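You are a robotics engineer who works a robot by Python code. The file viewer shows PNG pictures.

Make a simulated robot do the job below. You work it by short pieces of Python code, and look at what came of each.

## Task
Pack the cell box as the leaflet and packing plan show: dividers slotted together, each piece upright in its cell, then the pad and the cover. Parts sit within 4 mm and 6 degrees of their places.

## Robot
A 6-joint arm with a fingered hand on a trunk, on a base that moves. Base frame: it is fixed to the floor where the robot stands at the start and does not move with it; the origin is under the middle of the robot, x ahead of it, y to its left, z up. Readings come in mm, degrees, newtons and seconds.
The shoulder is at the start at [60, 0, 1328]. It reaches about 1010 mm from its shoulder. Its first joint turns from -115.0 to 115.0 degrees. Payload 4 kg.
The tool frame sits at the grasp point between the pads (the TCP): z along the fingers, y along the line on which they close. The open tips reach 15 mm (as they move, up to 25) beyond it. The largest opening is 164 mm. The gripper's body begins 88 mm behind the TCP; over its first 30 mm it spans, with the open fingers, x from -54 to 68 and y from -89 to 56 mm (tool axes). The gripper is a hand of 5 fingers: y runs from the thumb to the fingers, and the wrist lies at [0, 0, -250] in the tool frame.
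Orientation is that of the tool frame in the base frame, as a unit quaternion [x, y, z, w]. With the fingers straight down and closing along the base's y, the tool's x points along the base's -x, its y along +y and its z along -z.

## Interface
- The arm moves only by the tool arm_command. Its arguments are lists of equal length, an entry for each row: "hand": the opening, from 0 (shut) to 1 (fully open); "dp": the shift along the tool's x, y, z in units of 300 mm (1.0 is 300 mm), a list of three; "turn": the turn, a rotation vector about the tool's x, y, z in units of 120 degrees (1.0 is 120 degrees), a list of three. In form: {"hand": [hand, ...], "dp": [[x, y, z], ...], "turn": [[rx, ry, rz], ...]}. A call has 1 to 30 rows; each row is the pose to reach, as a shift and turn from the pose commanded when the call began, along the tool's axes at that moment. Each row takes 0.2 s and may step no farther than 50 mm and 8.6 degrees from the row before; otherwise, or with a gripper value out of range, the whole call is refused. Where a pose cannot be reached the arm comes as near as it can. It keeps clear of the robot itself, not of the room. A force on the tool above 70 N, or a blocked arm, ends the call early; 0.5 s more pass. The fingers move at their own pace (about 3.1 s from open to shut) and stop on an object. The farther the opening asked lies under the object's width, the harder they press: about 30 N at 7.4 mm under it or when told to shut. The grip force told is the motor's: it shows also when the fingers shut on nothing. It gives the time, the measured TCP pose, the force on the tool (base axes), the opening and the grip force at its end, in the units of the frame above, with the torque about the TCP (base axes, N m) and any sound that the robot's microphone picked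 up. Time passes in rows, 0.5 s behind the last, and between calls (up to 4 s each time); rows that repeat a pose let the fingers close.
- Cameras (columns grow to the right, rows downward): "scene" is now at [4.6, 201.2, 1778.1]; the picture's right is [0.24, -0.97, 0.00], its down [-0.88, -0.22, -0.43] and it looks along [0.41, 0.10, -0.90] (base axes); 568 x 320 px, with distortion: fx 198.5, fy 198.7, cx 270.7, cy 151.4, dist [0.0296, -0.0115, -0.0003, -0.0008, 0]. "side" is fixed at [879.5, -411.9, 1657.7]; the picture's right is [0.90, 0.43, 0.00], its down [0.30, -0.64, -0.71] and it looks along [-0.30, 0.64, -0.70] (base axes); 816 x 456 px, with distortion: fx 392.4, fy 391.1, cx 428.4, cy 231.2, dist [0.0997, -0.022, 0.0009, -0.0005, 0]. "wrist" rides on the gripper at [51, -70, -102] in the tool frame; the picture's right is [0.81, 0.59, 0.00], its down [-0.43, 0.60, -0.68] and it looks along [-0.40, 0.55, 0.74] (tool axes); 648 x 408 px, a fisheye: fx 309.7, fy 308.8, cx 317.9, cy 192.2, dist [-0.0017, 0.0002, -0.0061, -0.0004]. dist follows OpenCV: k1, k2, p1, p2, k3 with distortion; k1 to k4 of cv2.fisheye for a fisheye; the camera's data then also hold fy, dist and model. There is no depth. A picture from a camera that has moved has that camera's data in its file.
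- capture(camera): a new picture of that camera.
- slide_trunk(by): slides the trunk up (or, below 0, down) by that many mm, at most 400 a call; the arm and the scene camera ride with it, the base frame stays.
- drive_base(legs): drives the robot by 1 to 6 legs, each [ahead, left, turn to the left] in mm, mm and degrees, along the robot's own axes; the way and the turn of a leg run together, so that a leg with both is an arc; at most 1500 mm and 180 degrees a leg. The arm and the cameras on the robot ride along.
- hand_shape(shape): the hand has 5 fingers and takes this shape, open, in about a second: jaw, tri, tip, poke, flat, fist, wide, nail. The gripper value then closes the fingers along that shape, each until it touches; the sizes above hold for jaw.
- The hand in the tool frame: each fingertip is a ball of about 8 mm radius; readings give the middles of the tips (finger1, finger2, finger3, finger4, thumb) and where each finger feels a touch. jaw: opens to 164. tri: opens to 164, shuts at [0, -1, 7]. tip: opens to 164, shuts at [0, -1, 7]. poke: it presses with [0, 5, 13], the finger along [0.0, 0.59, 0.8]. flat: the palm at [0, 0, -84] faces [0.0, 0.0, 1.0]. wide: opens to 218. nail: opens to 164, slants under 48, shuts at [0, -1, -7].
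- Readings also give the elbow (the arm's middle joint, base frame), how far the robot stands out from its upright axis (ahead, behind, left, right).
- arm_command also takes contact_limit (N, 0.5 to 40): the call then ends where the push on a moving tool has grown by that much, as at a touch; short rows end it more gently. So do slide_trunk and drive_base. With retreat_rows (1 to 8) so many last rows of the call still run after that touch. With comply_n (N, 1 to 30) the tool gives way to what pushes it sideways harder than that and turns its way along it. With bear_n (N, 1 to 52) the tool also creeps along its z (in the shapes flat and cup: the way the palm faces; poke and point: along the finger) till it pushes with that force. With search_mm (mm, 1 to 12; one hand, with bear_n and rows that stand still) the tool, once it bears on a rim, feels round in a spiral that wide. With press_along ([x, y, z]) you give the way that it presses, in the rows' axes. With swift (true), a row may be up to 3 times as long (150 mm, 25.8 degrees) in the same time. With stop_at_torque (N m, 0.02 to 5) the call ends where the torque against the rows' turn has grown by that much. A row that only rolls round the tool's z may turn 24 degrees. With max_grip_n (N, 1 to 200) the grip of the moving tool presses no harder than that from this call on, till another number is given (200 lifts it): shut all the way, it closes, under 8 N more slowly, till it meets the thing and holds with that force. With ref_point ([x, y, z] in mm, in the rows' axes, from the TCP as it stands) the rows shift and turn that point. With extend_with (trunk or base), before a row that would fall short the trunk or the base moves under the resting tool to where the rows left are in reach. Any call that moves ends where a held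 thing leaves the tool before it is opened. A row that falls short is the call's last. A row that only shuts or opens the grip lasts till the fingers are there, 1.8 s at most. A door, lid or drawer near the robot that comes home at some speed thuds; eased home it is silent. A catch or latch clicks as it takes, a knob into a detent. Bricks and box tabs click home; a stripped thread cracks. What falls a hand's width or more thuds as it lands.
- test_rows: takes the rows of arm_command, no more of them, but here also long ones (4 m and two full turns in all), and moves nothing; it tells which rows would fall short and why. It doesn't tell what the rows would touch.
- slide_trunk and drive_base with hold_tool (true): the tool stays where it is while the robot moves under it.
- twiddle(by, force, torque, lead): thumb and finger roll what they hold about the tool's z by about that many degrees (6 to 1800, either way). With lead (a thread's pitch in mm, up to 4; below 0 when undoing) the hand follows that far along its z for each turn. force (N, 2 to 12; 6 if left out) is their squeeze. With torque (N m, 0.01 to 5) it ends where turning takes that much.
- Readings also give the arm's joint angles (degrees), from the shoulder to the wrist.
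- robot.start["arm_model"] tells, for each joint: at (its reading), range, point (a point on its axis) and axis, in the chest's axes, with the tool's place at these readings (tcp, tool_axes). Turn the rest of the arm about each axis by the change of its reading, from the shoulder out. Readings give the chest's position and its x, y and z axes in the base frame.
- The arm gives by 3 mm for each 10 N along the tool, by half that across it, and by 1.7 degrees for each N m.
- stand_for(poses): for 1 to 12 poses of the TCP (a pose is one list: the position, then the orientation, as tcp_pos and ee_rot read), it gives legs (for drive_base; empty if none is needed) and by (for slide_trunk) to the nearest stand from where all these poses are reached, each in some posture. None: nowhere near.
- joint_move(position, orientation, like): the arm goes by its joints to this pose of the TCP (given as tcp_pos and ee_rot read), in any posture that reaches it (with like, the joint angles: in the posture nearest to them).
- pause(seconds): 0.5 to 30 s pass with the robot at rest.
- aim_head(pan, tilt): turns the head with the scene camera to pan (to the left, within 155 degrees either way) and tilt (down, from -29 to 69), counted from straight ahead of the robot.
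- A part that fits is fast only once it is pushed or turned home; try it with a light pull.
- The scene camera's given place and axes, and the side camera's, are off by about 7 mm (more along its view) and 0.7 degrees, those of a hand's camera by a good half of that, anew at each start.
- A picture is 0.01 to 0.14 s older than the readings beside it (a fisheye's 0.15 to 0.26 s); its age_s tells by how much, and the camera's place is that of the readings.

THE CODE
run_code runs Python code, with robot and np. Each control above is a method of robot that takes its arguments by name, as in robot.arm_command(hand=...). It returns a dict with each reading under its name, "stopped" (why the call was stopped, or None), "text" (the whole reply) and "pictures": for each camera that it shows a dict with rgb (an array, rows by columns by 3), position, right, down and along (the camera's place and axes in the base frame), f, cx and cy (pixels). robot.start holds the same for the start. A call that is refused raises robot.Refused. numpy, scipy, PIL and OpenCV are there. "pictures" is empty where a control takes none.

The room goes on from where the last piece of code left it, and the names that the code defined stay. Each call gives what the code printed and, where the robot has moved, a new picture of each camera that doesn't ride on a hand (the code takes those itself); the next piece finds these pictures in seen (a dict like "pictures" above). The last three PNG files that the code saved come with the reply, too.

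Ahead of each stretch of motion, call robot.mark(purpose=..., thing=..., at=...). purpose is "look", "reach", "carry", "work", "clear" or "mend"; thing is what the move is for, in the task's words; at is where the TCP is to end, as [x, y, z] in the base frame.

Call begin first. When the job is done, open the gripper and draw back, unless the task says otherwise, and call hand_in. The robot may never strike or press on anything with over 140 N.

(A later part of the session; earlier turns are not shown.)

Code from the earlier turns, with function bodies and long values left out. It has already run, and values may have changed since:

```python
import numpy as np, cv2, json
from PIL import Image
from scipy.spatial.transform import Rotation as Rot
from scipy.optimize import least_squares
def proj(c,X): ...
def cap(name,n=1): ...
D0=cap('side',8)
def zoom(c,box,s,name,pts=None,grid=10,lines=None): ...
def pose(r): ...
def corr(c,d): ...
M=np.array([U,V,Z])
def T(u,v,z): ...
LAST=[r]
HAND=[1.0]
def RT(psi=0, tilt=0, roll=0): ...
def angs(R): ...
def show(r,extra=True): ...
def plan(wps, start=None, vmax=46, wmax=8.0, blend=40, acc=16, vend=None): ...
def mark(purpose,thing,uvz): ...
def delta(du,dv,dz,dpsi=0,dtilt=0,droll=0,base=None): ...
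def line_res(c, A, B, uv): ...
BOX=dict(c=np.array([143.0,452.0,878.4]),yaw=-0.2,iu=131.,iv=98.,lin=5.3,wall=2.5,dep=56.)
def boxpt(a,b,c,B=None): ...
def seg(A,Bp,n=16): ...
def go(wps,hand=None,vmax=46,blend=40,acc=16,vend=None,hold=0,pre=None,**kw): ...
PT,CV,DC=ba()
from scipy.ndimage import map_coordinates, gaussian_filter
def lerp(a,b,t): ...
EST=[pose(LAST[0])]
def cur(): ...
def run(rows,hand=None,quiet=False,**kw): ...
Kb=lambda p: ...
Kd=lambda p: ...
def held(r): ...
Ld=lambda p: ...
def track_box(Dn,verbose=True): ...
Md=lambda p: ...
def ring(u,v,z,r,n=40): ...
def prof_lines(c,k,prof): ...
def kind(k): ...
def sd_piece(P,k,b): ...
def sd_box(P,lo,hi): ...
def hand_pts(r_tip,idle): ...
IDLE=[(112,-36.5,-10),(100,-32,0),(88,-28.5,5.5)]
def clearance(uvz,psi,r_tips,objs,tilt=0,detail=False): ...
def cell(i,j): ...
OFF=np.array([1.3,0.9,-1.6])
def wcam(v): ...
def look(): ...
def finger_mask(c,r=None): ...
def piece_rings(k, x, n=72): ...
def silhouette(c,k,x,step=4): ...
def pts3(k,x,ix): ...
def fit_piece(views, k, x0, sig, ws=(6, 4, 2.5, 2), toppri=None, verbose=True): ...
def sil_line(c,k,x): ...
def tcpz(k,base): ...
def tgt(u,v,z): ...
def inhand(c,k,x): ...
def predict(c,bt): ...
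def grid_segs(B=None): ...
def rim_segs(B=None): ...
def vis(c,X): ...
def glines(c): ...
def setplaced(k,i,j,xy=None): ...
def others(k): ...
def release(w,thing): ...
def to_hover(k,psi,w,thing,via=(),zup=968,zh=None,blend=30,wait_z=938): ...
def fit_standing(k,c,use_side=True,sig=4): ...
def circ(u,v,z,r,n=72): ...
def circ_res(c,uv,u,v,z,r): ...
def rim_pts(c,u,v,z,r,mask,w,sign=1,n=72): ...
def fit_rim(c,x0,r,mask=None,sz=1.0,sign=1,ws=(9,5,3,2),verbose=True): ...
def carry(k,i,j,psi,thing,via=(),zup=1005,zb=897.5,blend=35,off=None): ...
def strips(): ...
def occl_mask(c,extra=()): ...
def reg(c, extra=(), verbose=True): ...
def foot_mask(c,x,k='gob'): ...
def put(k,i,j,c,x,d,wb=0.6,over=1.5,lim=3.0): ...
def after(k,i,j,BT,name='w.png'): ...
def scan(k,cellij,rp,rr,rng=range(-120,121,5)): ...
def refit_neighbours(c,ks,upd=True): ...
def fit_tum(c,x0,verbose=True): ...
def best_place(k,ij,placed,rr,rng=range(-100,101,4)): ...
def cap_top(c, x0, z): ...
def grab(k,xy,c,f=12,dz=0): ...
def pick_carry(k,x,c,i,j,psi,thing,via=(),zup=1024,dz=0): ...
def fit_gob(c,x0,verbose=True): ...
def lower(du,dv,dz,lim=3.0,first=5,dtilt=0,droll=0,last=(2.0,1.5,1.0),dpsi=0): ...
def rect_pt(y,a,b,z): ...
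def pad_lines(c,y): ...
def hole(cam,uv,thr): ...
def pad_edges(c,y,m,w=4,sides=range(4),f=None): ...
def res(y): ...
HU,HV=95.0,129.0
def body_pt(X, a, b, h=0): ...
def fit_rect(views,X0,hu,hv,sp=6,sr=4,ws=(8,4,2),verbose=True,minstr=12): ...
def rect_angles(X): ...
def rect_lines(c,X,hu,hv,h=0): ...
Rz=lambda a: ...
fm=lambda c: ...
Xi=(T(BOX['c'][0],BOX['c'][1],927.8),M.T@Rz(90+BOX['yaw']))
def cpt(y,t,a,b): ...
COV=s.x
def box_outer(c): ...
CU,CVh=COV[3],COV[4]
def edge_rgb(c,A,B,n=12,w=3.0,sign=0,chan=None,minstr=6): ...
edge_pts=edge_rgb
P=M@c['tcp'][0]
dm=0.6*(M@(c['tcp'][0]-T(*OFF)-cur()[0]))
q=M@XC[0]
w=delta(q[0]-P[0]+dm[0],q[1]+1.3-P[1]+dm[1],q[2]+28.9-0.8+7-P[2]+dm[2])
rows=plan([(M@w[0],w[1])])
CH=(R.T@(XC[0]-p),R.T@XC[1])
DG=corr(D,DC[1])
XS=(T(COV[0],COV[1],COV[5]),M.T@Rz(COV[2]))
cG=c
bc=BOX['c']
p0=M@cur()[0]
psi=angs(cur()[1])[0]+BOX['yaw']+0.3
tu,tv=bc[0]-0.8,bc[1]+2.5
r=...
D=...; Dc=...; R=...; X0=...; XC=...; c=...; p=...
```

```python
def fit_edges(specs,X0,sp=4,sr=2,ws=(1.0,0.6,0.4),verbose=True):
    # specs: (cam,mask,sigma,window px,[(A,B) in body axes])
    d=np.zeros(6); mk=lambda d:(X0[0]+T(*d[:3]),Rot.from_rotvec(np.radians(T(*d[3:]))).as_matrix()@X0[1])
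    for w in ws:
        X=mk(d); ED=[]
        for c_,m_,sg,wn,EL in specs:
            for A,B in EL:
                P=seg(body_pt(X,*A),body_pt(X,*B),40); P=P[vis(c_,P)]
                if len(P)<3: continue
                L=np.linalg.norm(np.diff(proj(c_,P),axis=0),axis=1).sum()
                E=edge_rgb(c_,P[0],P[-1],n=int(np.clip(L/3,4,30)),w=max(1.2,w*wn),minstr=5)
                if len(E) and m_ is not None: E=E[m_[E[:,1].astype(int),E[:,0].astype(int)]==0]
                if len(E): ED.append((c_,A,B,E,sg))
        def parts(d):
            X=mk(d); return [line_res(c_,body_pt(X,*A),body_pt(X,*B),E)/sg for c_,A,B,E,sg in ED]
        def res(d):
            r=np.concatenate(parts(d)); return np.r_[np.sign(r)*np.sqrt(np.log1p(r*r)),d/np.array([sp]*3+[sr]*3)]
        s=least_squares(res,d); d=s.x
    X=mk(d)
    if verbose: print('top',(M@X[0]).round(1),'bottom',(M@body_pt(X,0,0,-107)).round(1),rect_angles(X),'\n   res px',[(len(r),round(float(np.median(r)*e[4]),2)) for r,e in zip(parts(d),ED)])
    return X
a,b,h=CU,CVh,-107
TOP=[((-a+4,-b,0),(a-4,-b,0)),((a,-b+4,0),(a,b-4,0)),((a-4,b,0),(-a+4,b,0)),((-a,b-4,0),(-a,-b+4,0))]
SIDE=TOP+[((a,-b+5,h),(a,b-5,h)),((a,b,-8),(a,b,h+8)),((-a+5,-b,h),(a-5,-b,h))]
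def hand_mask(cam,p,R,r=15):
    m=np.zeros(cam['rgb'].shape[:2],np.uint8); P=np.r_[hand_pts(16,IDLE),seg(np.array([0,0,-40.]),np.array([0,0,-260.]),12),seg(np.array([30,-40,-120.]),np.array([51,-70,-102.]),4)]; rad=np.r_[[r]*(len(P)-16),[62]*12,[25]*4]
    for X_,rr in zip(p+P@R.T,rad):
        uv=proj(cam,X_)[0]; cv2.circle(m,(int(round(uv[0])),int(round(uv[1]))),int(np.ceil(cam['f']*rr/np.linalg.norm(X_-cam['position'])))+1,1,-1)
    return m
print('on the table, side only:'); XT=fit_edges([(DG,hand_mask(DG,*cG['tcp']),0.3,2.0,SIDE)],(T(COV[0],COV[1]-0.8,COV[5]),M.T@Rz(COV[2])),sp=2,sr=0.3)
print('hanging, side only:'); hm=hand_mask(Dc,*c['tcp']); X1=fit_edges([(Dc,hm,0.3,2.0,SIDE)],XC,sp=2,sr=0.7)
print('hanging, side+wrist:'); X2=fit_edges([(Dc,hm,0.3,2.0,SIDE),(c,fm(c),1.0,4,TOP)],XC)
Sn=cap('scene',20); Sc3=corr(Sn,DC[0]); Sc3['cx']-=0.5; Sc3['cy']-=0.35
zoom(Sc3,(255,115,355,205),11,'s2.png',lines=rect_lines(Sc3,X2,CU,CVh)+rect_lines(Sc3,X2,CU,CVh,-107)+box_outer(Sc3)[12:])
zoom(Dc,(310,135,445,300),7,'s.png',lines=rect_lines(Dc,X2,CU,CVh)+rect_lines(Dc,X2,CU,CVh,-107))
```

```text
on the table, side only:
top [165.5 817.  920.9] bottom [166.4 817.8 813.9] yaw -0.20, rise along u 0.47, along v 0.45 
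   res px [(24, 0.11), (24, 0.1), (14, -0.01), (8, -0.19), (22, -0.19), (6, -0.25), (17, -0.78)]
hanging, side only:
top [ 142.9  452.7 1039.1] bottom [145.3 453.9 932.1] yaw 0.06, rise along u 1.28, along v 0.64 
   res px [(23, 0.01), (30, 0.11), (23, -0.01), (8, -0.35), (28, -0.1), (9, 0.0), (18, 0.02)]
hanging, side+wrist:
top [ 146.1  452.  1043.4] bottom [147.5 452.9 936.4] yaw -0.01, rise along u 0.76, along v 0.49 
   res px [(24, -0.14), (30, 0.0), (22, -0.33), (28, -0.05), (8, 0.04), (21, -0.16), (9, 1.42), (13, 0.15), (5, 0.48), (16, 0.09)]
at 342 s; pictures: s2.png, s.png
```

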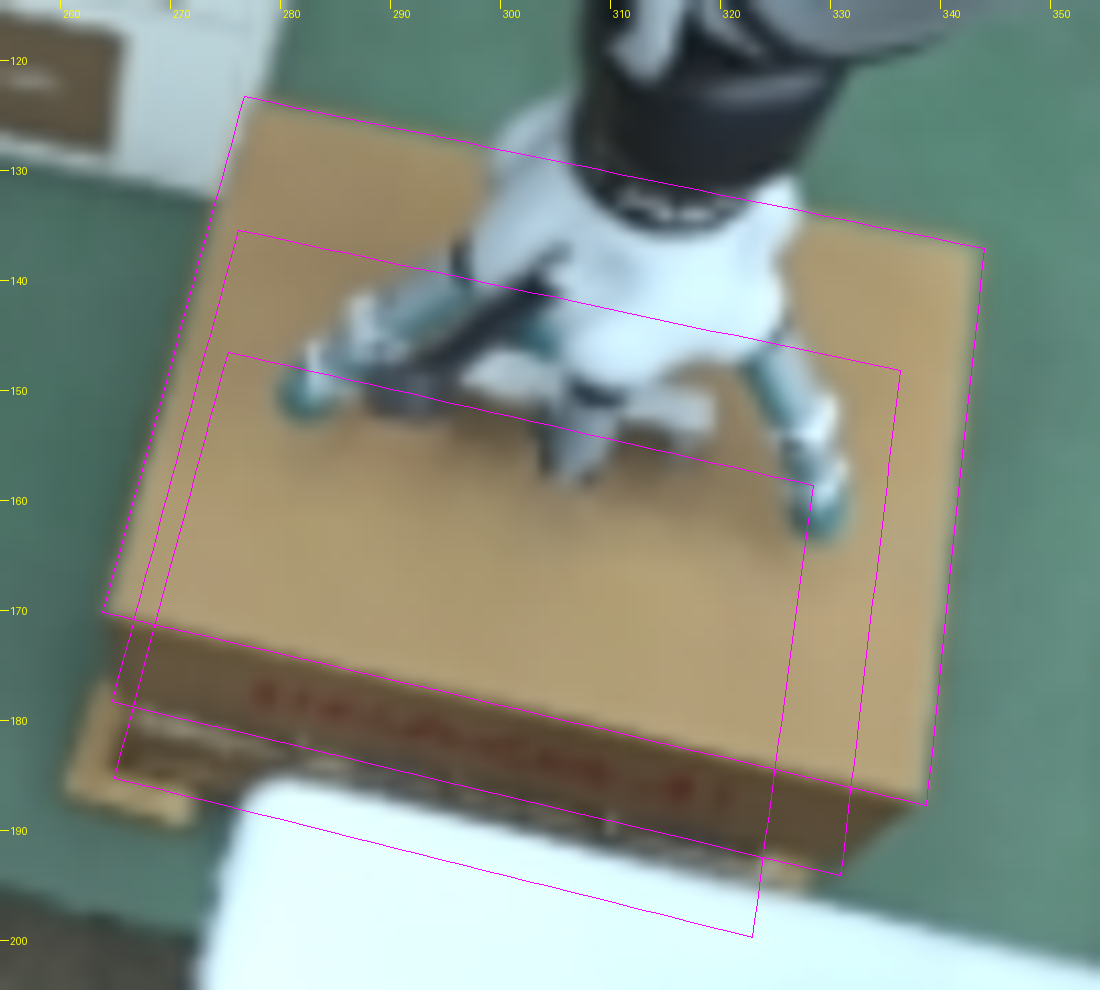

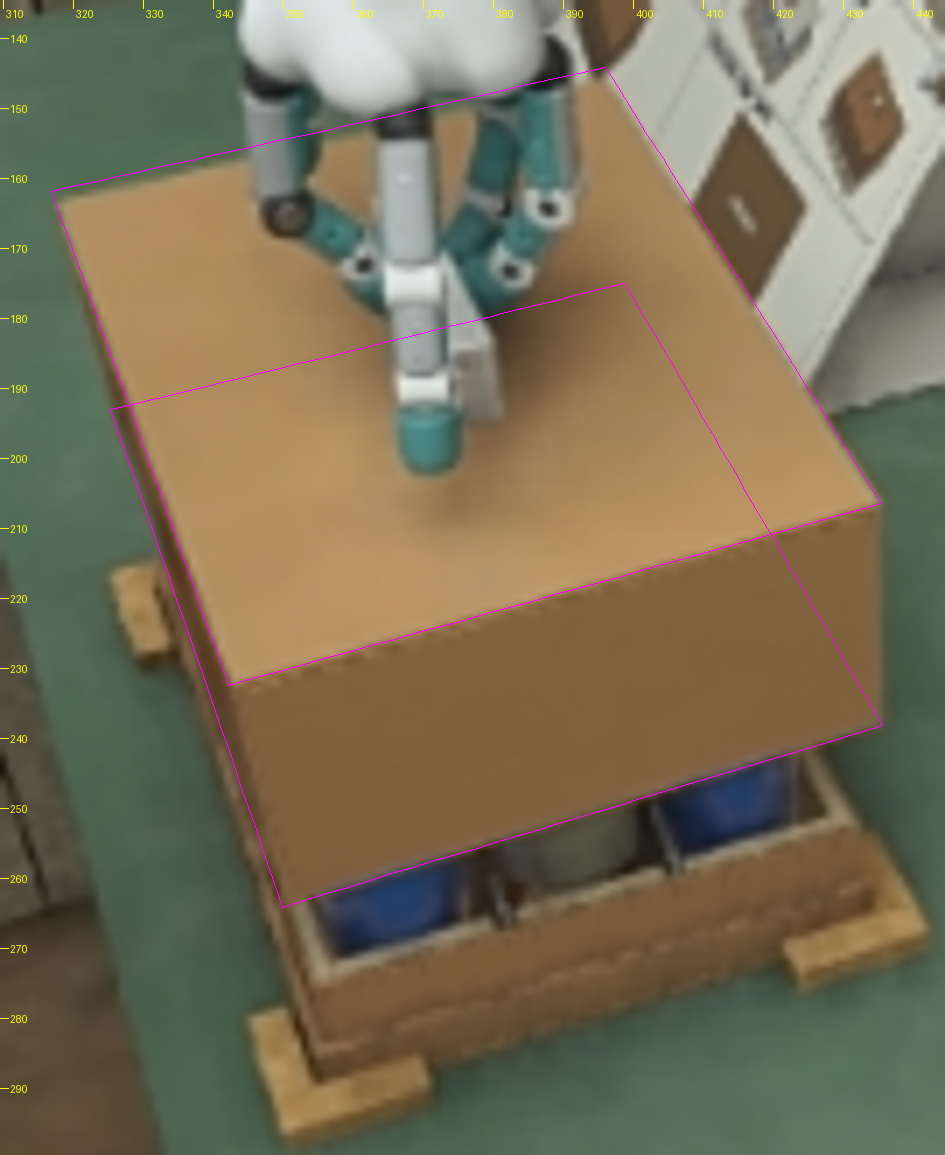

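```python
dm=0.6*(M@(c['tcp'][0]-T(*OFF)-cur()[0])); print(dm)
r=lower(0.2+dm[0],0.85+dm[1],-(935.6-884)+dm[2],lim=3,dtilt=0.7,droll=0.35,dpsi=-0.3,last=(3,2))
p_,R_=c['tcp']; CH=(R_.T@(XC[0]-p_),R_.T@XC[1])
def cover_now():
    c=look(); show(LAST[0]); p,R=c['tcp']; X0=(p+R@CH[0],R@CH[1])
    print('wrist only'); XW=fit_edges([(c,fm(c),0.6,6,TOP)],X0)
    D=cap('side',16); Dc=corr(D,DC[1]); hm=hand_mask(Dc,*c['tcp'])
    print('side only'); X1=fit_edges([(Dc,hm,0.3,2.0,SIDE)],XW,sp=2,sr=0.7)
    print('both'); X2=fit_edges([(Dc,hm,0.3,2.0,SIDE),(c,fm(c),1.0,4,TOP)],XW)
    zoom(Dc,(310,150,450,300),7,'s.png',lines=rect_lines(Dc,X2,CU,CVh)+rect_lines(Dc,X2,CU,CVh,-107)); zoom(Dc,(310,150,450,300),7,'s2.png')
    return c,Dc,XW,X1,X2
c,Dc,XW,X1,X2=cover_now()
```

```text
[-0.07744067 -0.51381042 -0.5577528 ]
t 344.6 uvz [ 142.8  455.2 1025.2] psi,tilt,roll [0.12 0.38 0.27] F [ 0.2 -0.9 -0.6] Tq [ 0.01 -0.    0.01] w 14.3 g 16.3 stop None
    fingertips: [[89.0, -29.3, 4.7], [9.7, 11.3, 7.2], [-7.4, 11.1, 5.1], [-89.0, -28.9, 5.4], [0.2, -15.0, 6.4]]
    touch: [-, [8.9, 4.2, 7.3], [-8.0, 5.8, 6.1], -, [-0.5, -10.4, 6.1]]
    joint angles: [-23.2, 21.4, 0.0, 138.5, 1.6, 20.2, 22.2]
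    joints allow a turn about the tool's z of: [150.0, -190.0]
    est [ 143.1  454.5 1026.7] [-0.14  0.61  0.38]
t 345.1 uvz [ 142.7  455.3 1025.4] psi,tilt,roll [0.12 0.34 0.38] F [-0.4 -0.3 -1.9] Tq [ 0.01 -0.01  0.02] w 14.3 g 16.3 stop None
    mean force: [0.18, 0.58, -1.04]
    fingertips: [[89.0, -29.3, 4.7], [9.7, 11.3, 7.2], [-7.4, 11.1, 5.1], [-89.0, -28.9, 5.4], [0.2, -15.0, 6.4]]
    touch: [-, [8.5, 5.2, 6.0], [-8.2, 6.3, 5.4], -, [0.4, -10.2, 6.1]]
    joint angles: [-23.2, 21.3, 0.0, 138.5, 1.6, 20.2, 22.2]
wrist only
top [144.9 451.9 988.9] bottom [146.6 451.5 881.9] yaw 0.59, rise along u 0.92, along v -0.23 
   res px [(14, 0.04), (13, -0.03), (7, 0.2), (16, -0.03)]
side only
top [144.1 453.  989.7] bottom [144.6 451.5 882.7] yaw 0.67, rise along u 0.25, along v -0.80 
   res px [(24, -0.06), (29, 0.0), (22, -0.0), (27, -0.08), (8, -0.17), (18, 0.49)]
both
top [144.6 453.  989.1] bottom [146.2 451.9 882.1] yaw 0.43, rise along u 0.85, along v -0.61 
   res px [(24, -0.13), (29, 0.09), (22, -0.01), (8, -0.8), (27, -0.31), (8, -0.08), (17, 0.66), (14, 0.97), (13, -0.14), (7, 0.11), (15, -0.19)]
at 345 s; pictures: scene, side, s.png, s2.png
```

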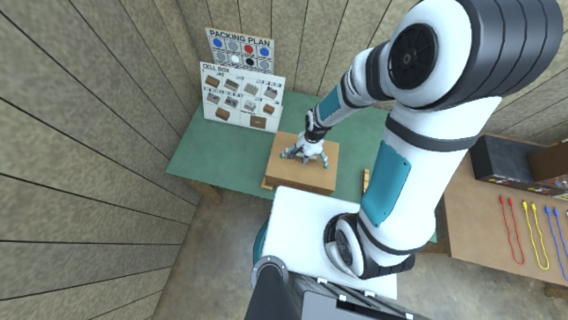

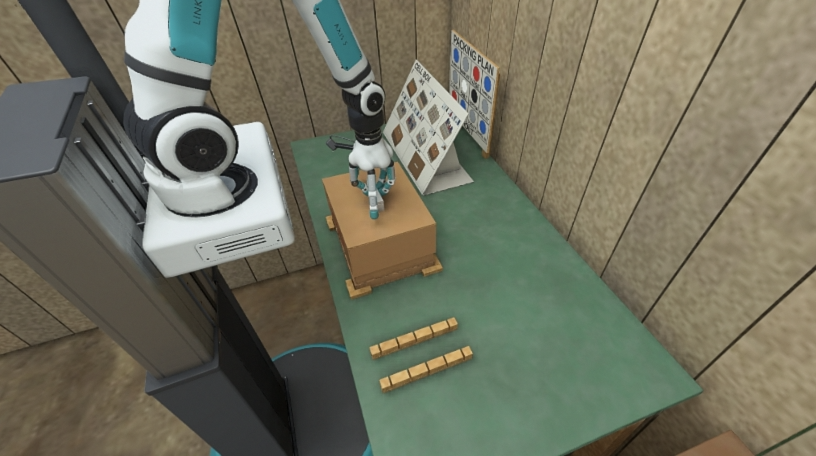

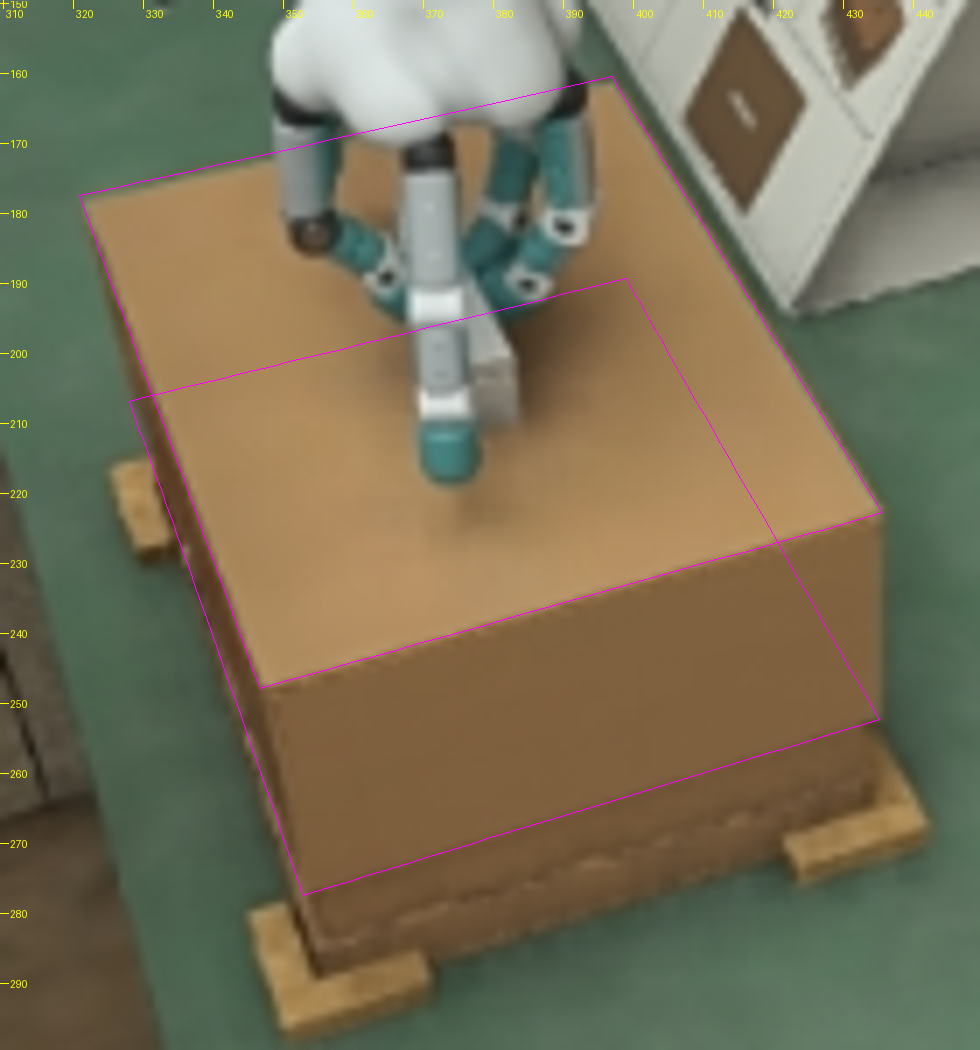

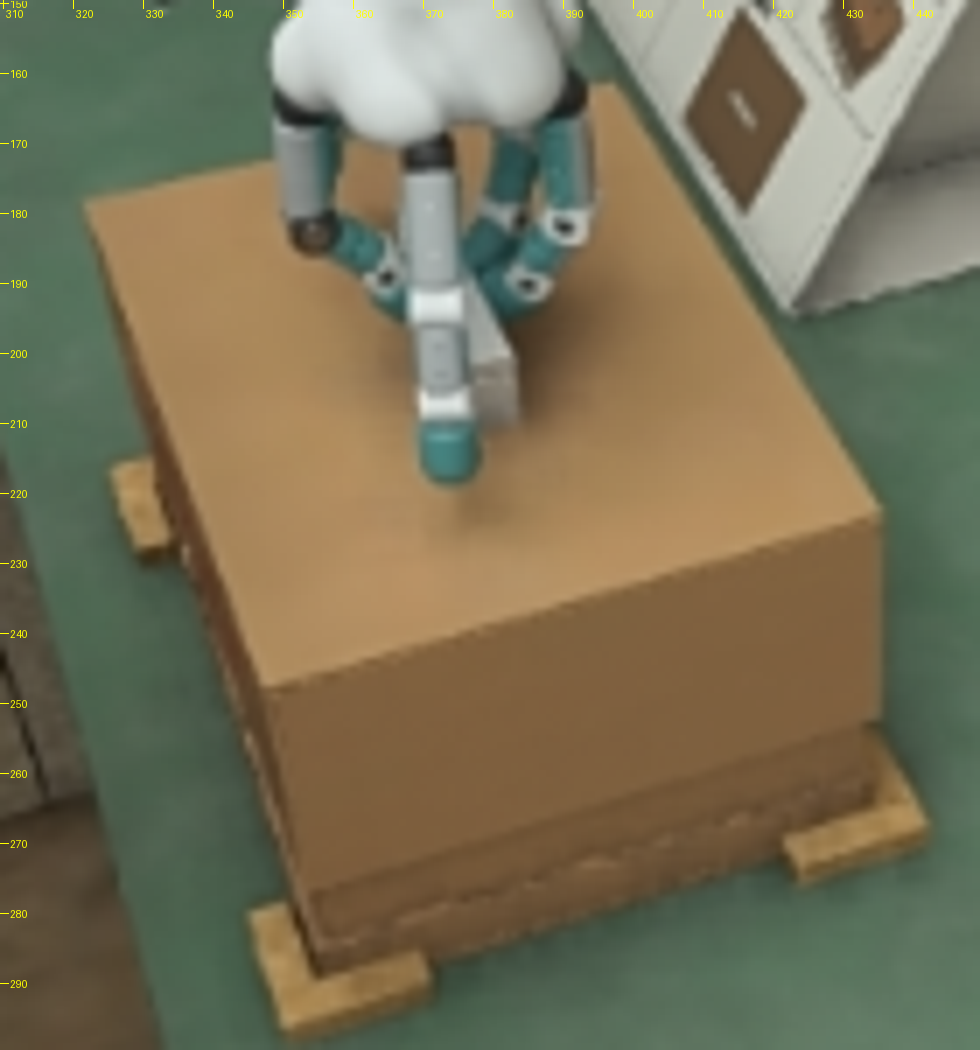

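```python
mark('work','cover',tgt(bc[0],bc[1]+2.8,986.5))
a=delta(-0.9,0.1,0.3,-0.6,0,-0.5); e=delta(-0.9,0.1,-38.5,-0.6,0,-0.5)
zs=[0,1.3,2.6,4,5.5,7.5,11,15.5,20,24.5,29,32.5,35,36.5,37.7,38.8]
r=run([a]+[lerp(a,e,z/38.8) for z in zs],contact_limit=3)
c,Dc,XW,X1,X2=cover_now()
```

```text
t 348.9 uvz [142.9 455.5 991.1] psi,tilt,roll [-0.75  0.51 -0.04] F [-0.4  0.2  0.9] Tq [-0.01  0.01  0.02] w 14.6 g 15.1 stop stopped in row 16: the force on the tool changed by as much as was asked; the commanded pose now lies on the row's line, as far along as the tool got
    fingertips: [[89.0, -29.3, 4.7], [9.7, 11.3, 7.2], [-8.6, 10.0, 6.4], [-89.0, -28.9, 5.4], [0.2, -15.0, 6.4]]
    touch: [-, [8.7, 6.1, 6.6], [-9.1, 5.6, 6.4], -, [-0.6, -10.1, 5.5]]
    joint angles: [-23.3, 27.5, 0.0, 137.6, 1.8, 14.5, 22.9]
    joints allow a turn about the tool's z of: [150.0, -190.0]
    stopped in row 16: the force on the tool changed by as much as was asked; the commanded pose now lies on the row's line, as far along as the tool got
    est [142.4 454.9 991.1] [-0.74  0.58 -0.1 ]
t 349.4 uvz [142.9 455.5 991.1] psi,tilt,roll [-0.75  0.51 -0.04] F [1.  1.  0.8] Tq [ 0.01  0.01 -0.04] w 14.6 g 15.5 stop None
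    mean force: [0.88, -0.21, 0.94]
    fingertips: [[89.0, -29.3, 4.7], [9.7, 11.3, 7.2], [-8.6, 10.0, 6.4], [-89.0, -28.9, 5.4], [0.2, -15.0, 6.4]]
    touch: [-, [8.9, 6.7, 6.5], [-8.9, 5.8, 5.8], -, [-0.3, -9.7, 5.6]]
    joint angles: [-23.3, 27.5, 0.0, 137.6, 1.8, 14.5, 22.9]
wrist only
top [144.3 452.7 955.1] bottom [144.5 452.7 848.1] yaw -0.52, rise along u 0.11, along v -0.01 
   res px [(14, 0.05), (13, -0.04), (7, 0.25), (16, -0.02)]
side only
top [144.4 454.1 953.8] bottom [145.3 454.  846.8] yaw -0.63, rise along u 0.50, along v -0.04 
   res px [(24, -0.08), (29, -0.0), (23, -0.0), (7, 0.09), (17, 0.69), (6, 0.19), (4, 0.2)]
both
top [144.3 453.9 954.7] bottom [144.6 453.6 847.7] yaw -0.50, rise along u 0.13, along v -0.13 
   res px [(24, -0.09), (29, 0.01), (23, -0.03), (7, -0.42), (16, 0.78), (6, 0.12), (7, 0.41), (5, 1.52), (13, 0.13), (7, -0.07), (16, 0.3)]
at 349 s; pictures: scene, side, s.png, s2.png
```

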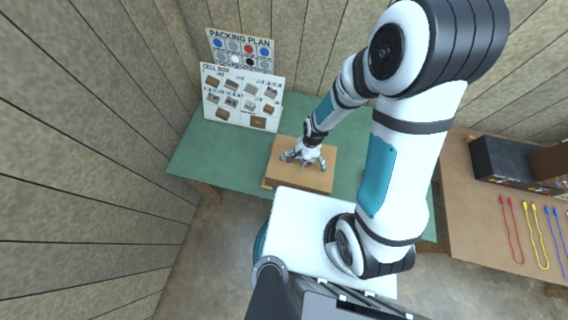

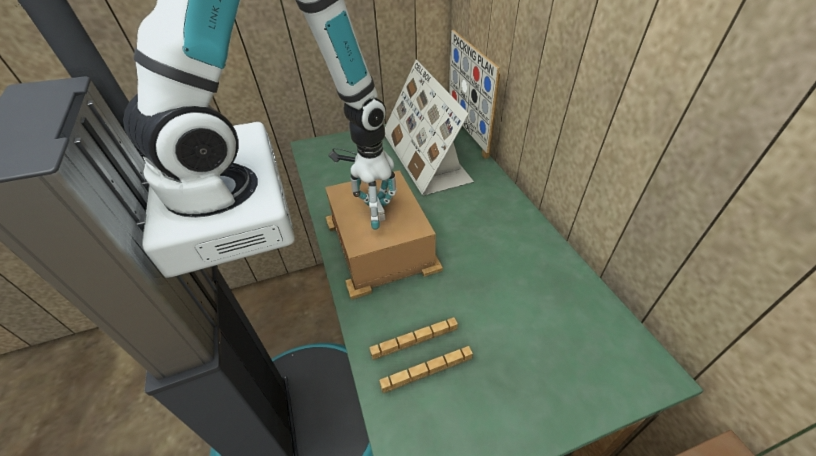

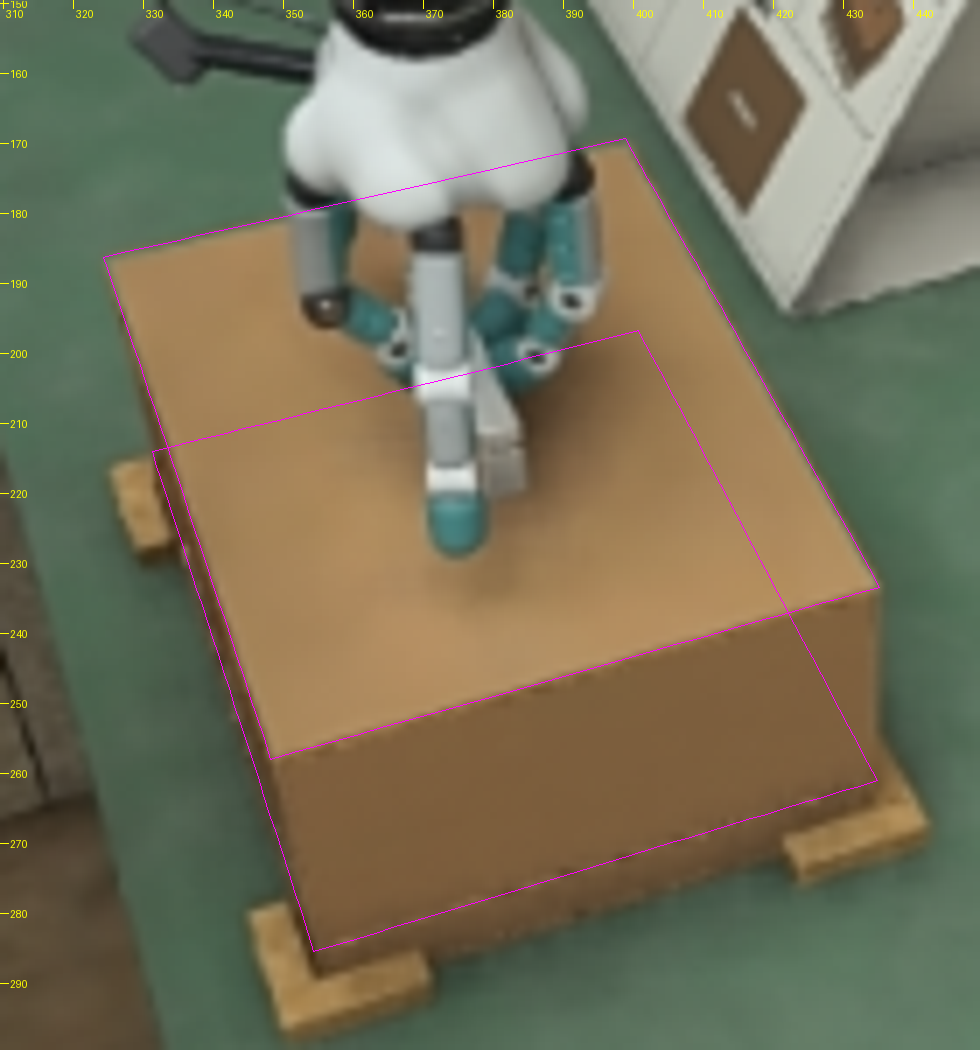

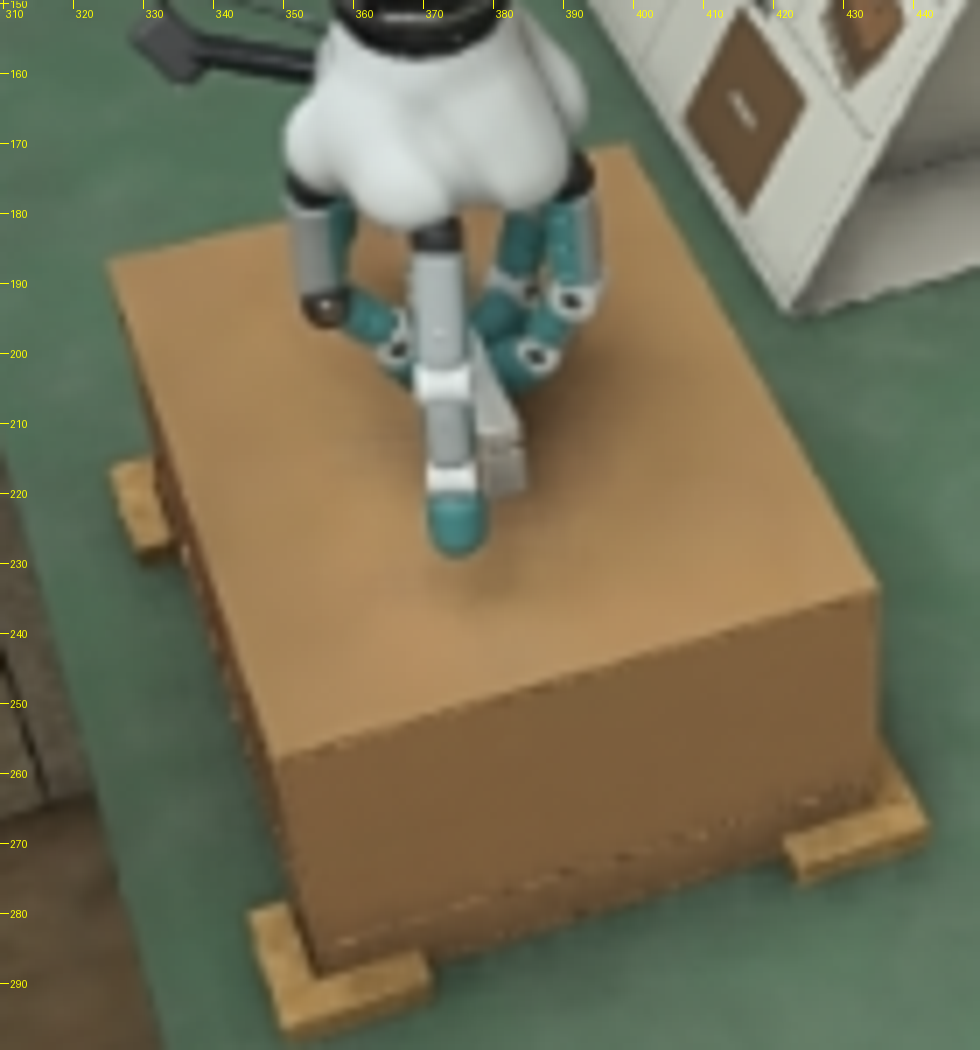

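```python
z0=(M@XW[0])[2]
r=run([cur()]*4,bear_n=7); EST[0]=pose(r)
c=look(); show(LAST[0]); XW2=fit_edges([(c,fm(c),0.6,6,TOP)],XW); print('sank',round(z0-(M@XW2[0])[2],1))
for v,A,B in (('W135',(-144.3,-60),(-144.3,60)),('W115',(-144.3,-60),(-144.3,60))):
    cw=wcam(v); L=[proj(cw,seg(boxpt(*A,z-879.5),boxpt(*B,z-879.5),20)) for z in (817,847.5)]+[proj(cw,seg(boxpt(-139.7,-60,z-879.5),boxpt(-139.7,60,z-879.5),20)) for z in (847.5,879.5)]
    zoom(cw,(180,140,420,250),5,v+'.png',lines=L)
```

```text
t 350.3 uvz [142.6 455.4 990.8] psi,tilt,roll [-0.75  0.51 -0.04] F [ 2.5 -0.   4.5] Tq [ 0.01 -0.01  0.01] w 14.6 g 15.7 stop None
    mean force: [1.67, -0.82, 3.65]
    fingertips: [[89.0, -29.3, 4.7], [9.3, 10.4, 6.5], [-8.6, 10.0, 6.4], [-89.0, -28.9, 5.4], [0.2, -15.0, 6.4]]
    touch: [-, [8.7, 5.2, 5.6], [-9.1, 6.2, 6.6], -, [0.2, -9.9, 6.0]]
    joint angles: [-23.4, 27.7, 0.0, 137.5, 1.7, 14.5, 23.2]
    joints allow a turn about the tool's z of: [150.0, -190.0]
    est [142.4 454.9 991.1] [-0.74  0.58 -0.1 ]
t 350.8 uvz [142.6 455.4 990.8] psi,tilt,roll [-0.75  0.4  -0.08] F [2.4 0.7 4.7] Tq [0.01 0.02 0.02] w 14.6 g 16.1 stop None
    mean force: [2.22, -1.91, 4.45]
    fingertips: [[89.0, -29.3, 4.7], [9.3, 10.4, 6.5], [-8.6, 10.0, 6.4], [-89.0, -28.9, 5.4], [0.2, -15.0, 6.4]]
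    touch: [-, [8.1, 6.1, 5.9], [-8.7, 6.5, 6.1], -, [-0.4, -9.9, 5.6]]
    joint angles: [-23.4, 27.7, 0.0, 137.5, 1.6, 14.5, 23.2]
top [144.3 452.7 955.1] bottom [144.5 452.7 848.1] yaw -0.52, rise along u 0.13, along v -0.00 
   res px [(14, 0.06), (13, -0.02), (7, 0.29), (16, -0.02)]
sank -0.0
at 351 s; pictures: scene, side, W135.png, W115.png
```

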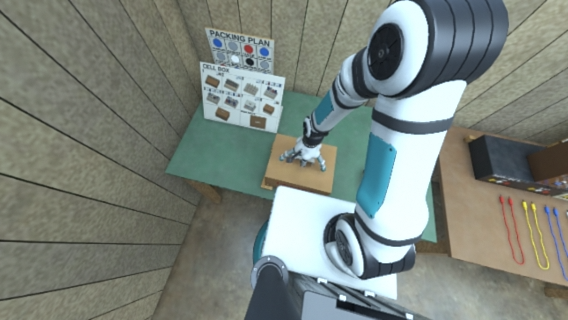

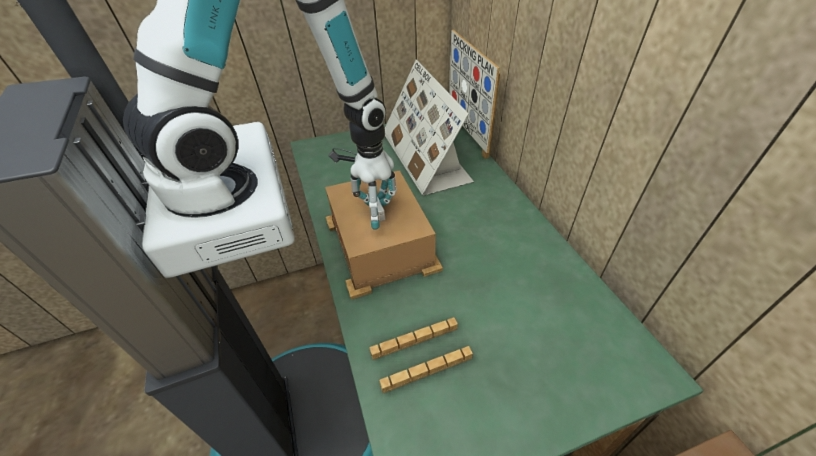

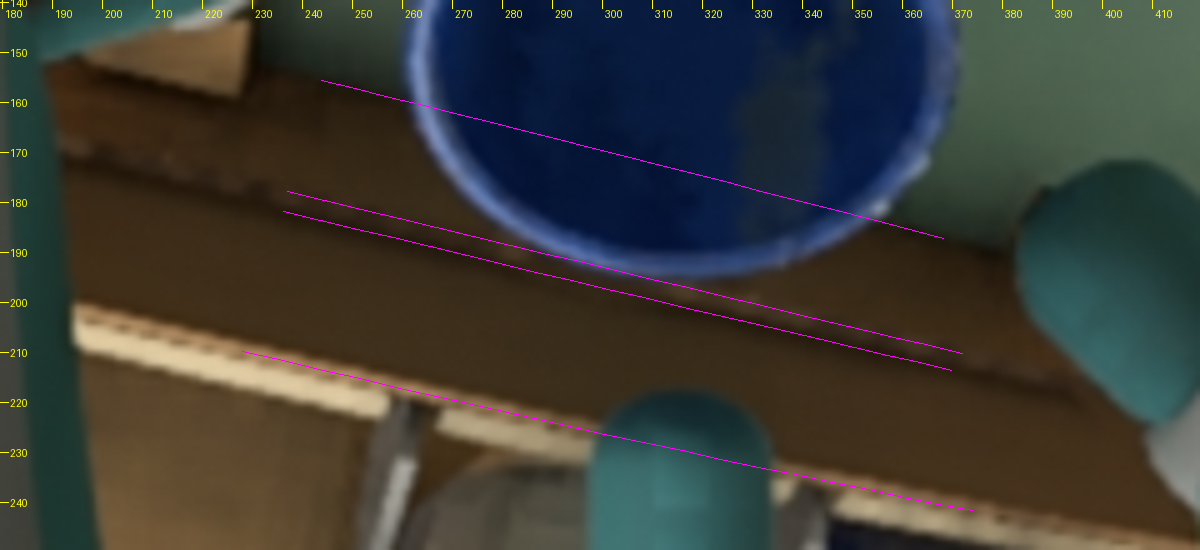

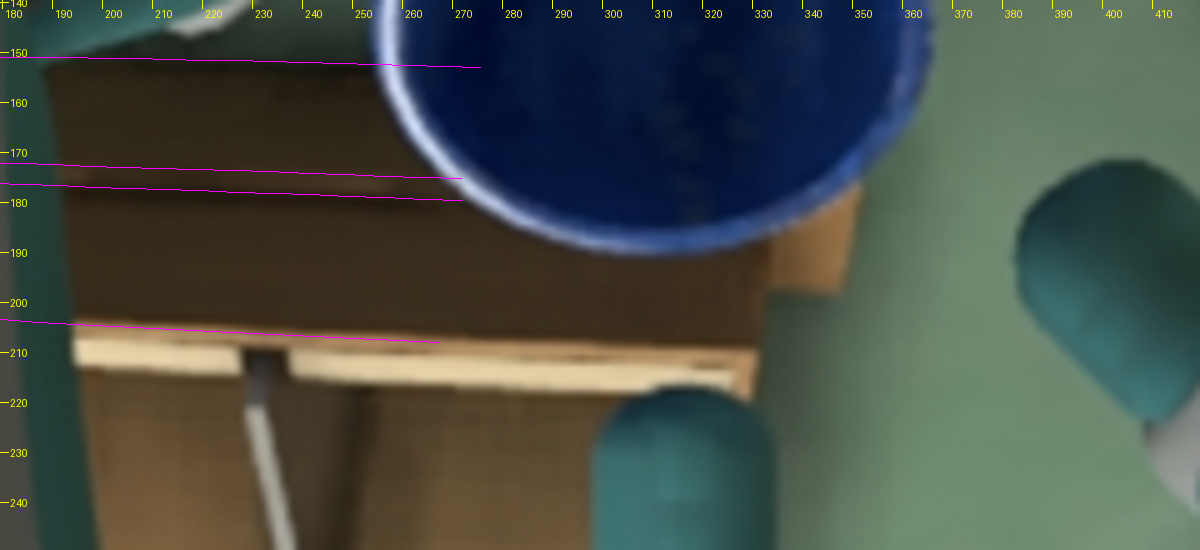

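```python
r=release(42,'cover'); p=M@cur()[0]; mark('clear','cover',(p[0]+90,p[1]+10,1130))
r=go([((p[0],p[1],1075),cur()[1]),((p[0]+90,p[1]+10,1130),cur()[1])],hand=lambda q,i,n:(42 if (M@q)[2]<1020 else 90)/164,blend=45)
D=cap('side',16); Dc=corr(D,DC[1]); hm=hand_mask(Dc,pose(r)[0]+T(*OFF),pose(r)[1])
XF=fit_edges([(Dc,hm,0.3,2.0,TOP)],XW2,sp=1.5,sr=0.3)
zoom(Dc,(300,120,470,305),6,'s.png')
Sn=cap('scene',16); zoom(Sn,(160,15,440,215),4.5,'s2.png')
# leaflet, plan and racks against the start picture
A=D0['rgb'].astype(float); B=D['rgb'].astype(float); B*=A[300:440,500:800].mean()/B[300:440,500:800].mean()
W=Image.new('RGB',(1632,456)); W.paste(Image.fromarray(D0['rgb']),(0,0)); W.paste(Image.fromarray(D['rgb']),(816,0)); W.save('cmp.png')
```

```text
t 355.2 uvz [ 231.6  464.9 1125.7] psi,tilt,roll [-0.6   0.66 -0.11] F [ 0.6 -0.4 -1.2] Tq [ 0.04 -0.01 -0.02] w 88.8 g 0.1 stop None
    fingertips: [[113.2, -35.5, -10.9], [30.5, 43.1, 6.7], [-30.9, 43.1, 6.9], [-111.9, -36.1, -11.1], [0.5, -53.2, 6.1]]
    joint angles: [-7.8, 2.0, 0.0, 141.5, 1.1, 36.4, 8.2]
    joints allow a turn about the tool's z of: [160.0, -180.0]
    est [ 232.3  465.4 1128.7] [-0.68  0.51 -0.08]
top [143.9 454.5 953.6] bottom [144.8 454.4 846.6] yaw -0.60, rise along u 0.46, along v -0.04 
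   res px [(24, -0.05), (29, 0.0), (17, -0.01), (10, -0.01)]
at 355 s; pictures: scene, side, s.png, s2.png, cmp.png
```

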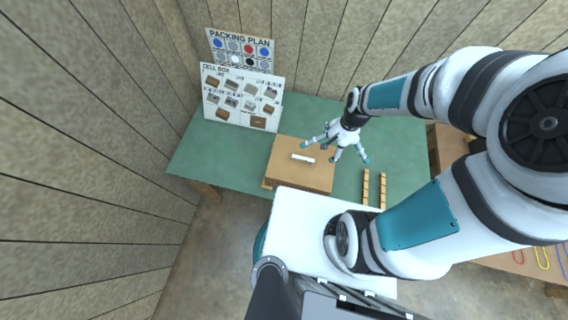

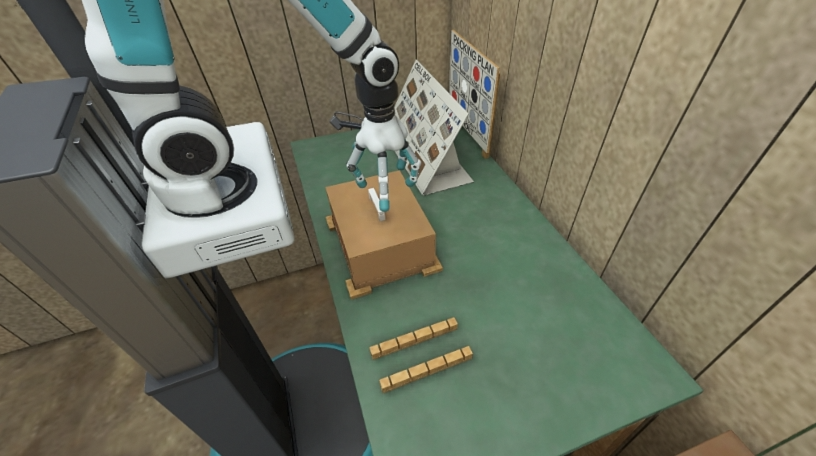

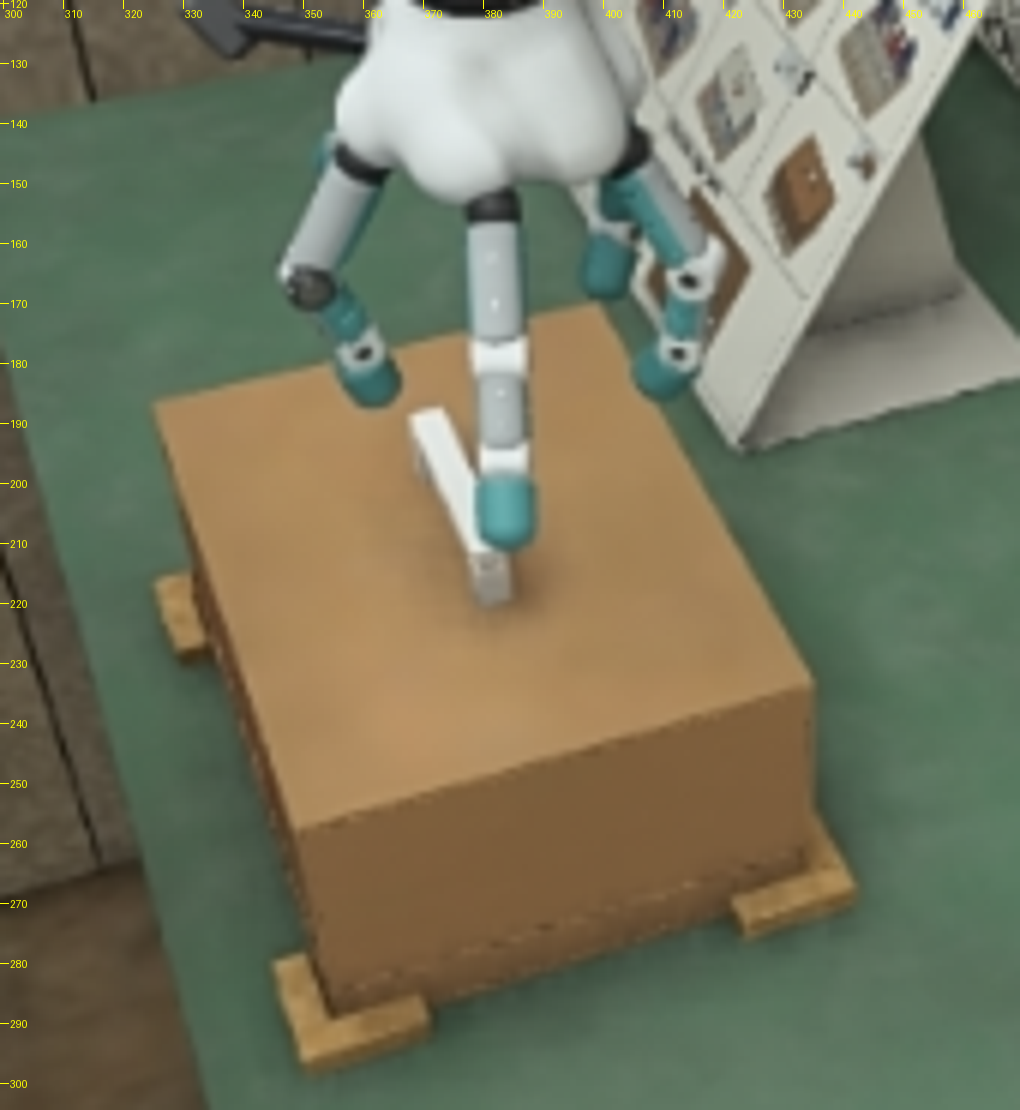

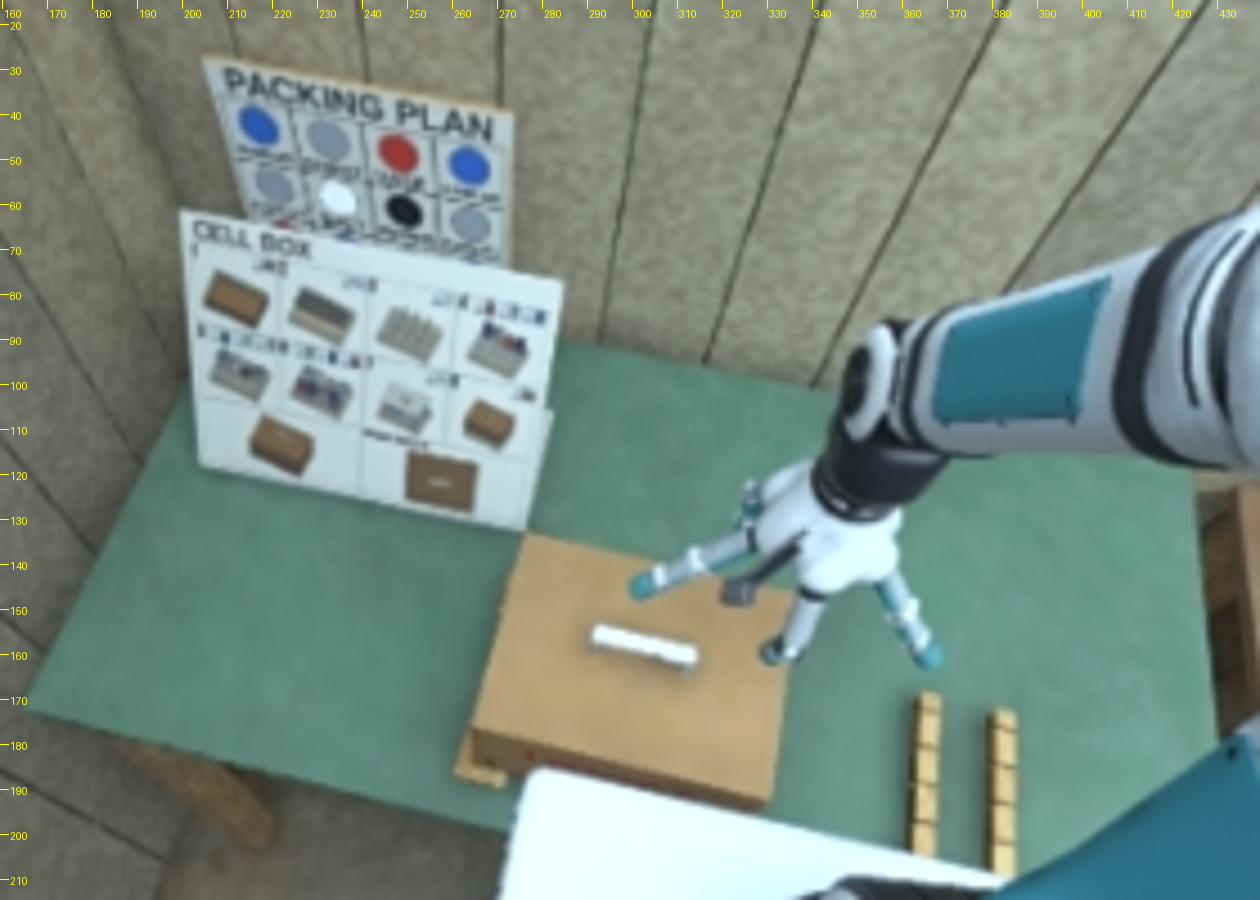

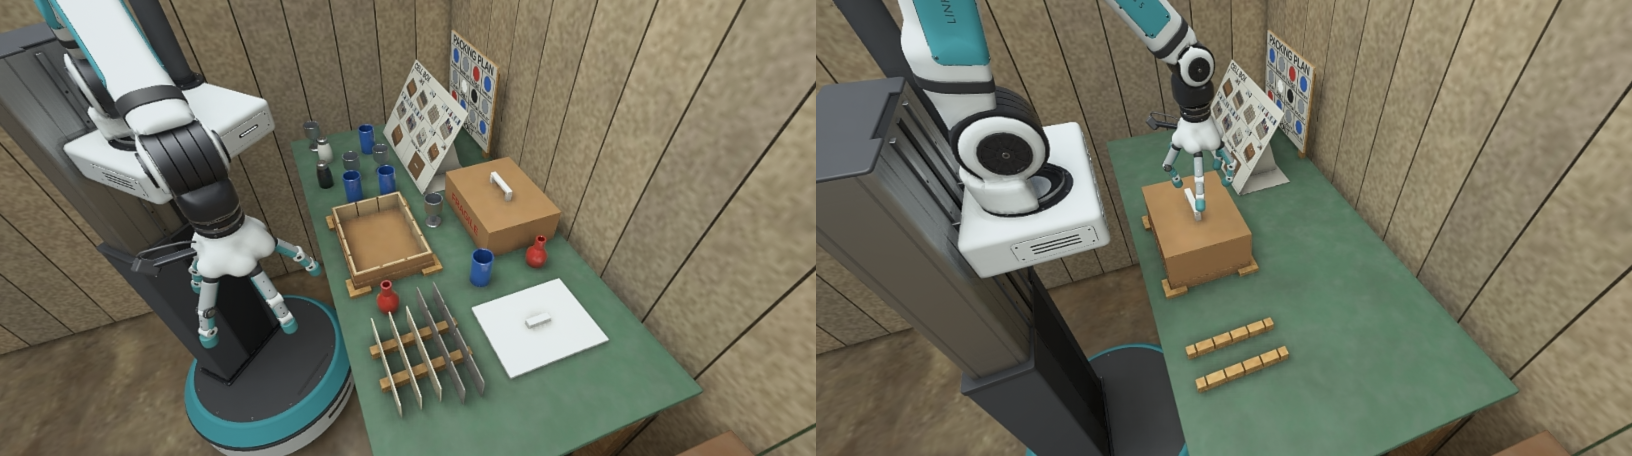

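Request:
hand_in()

```text
Handed in.
```

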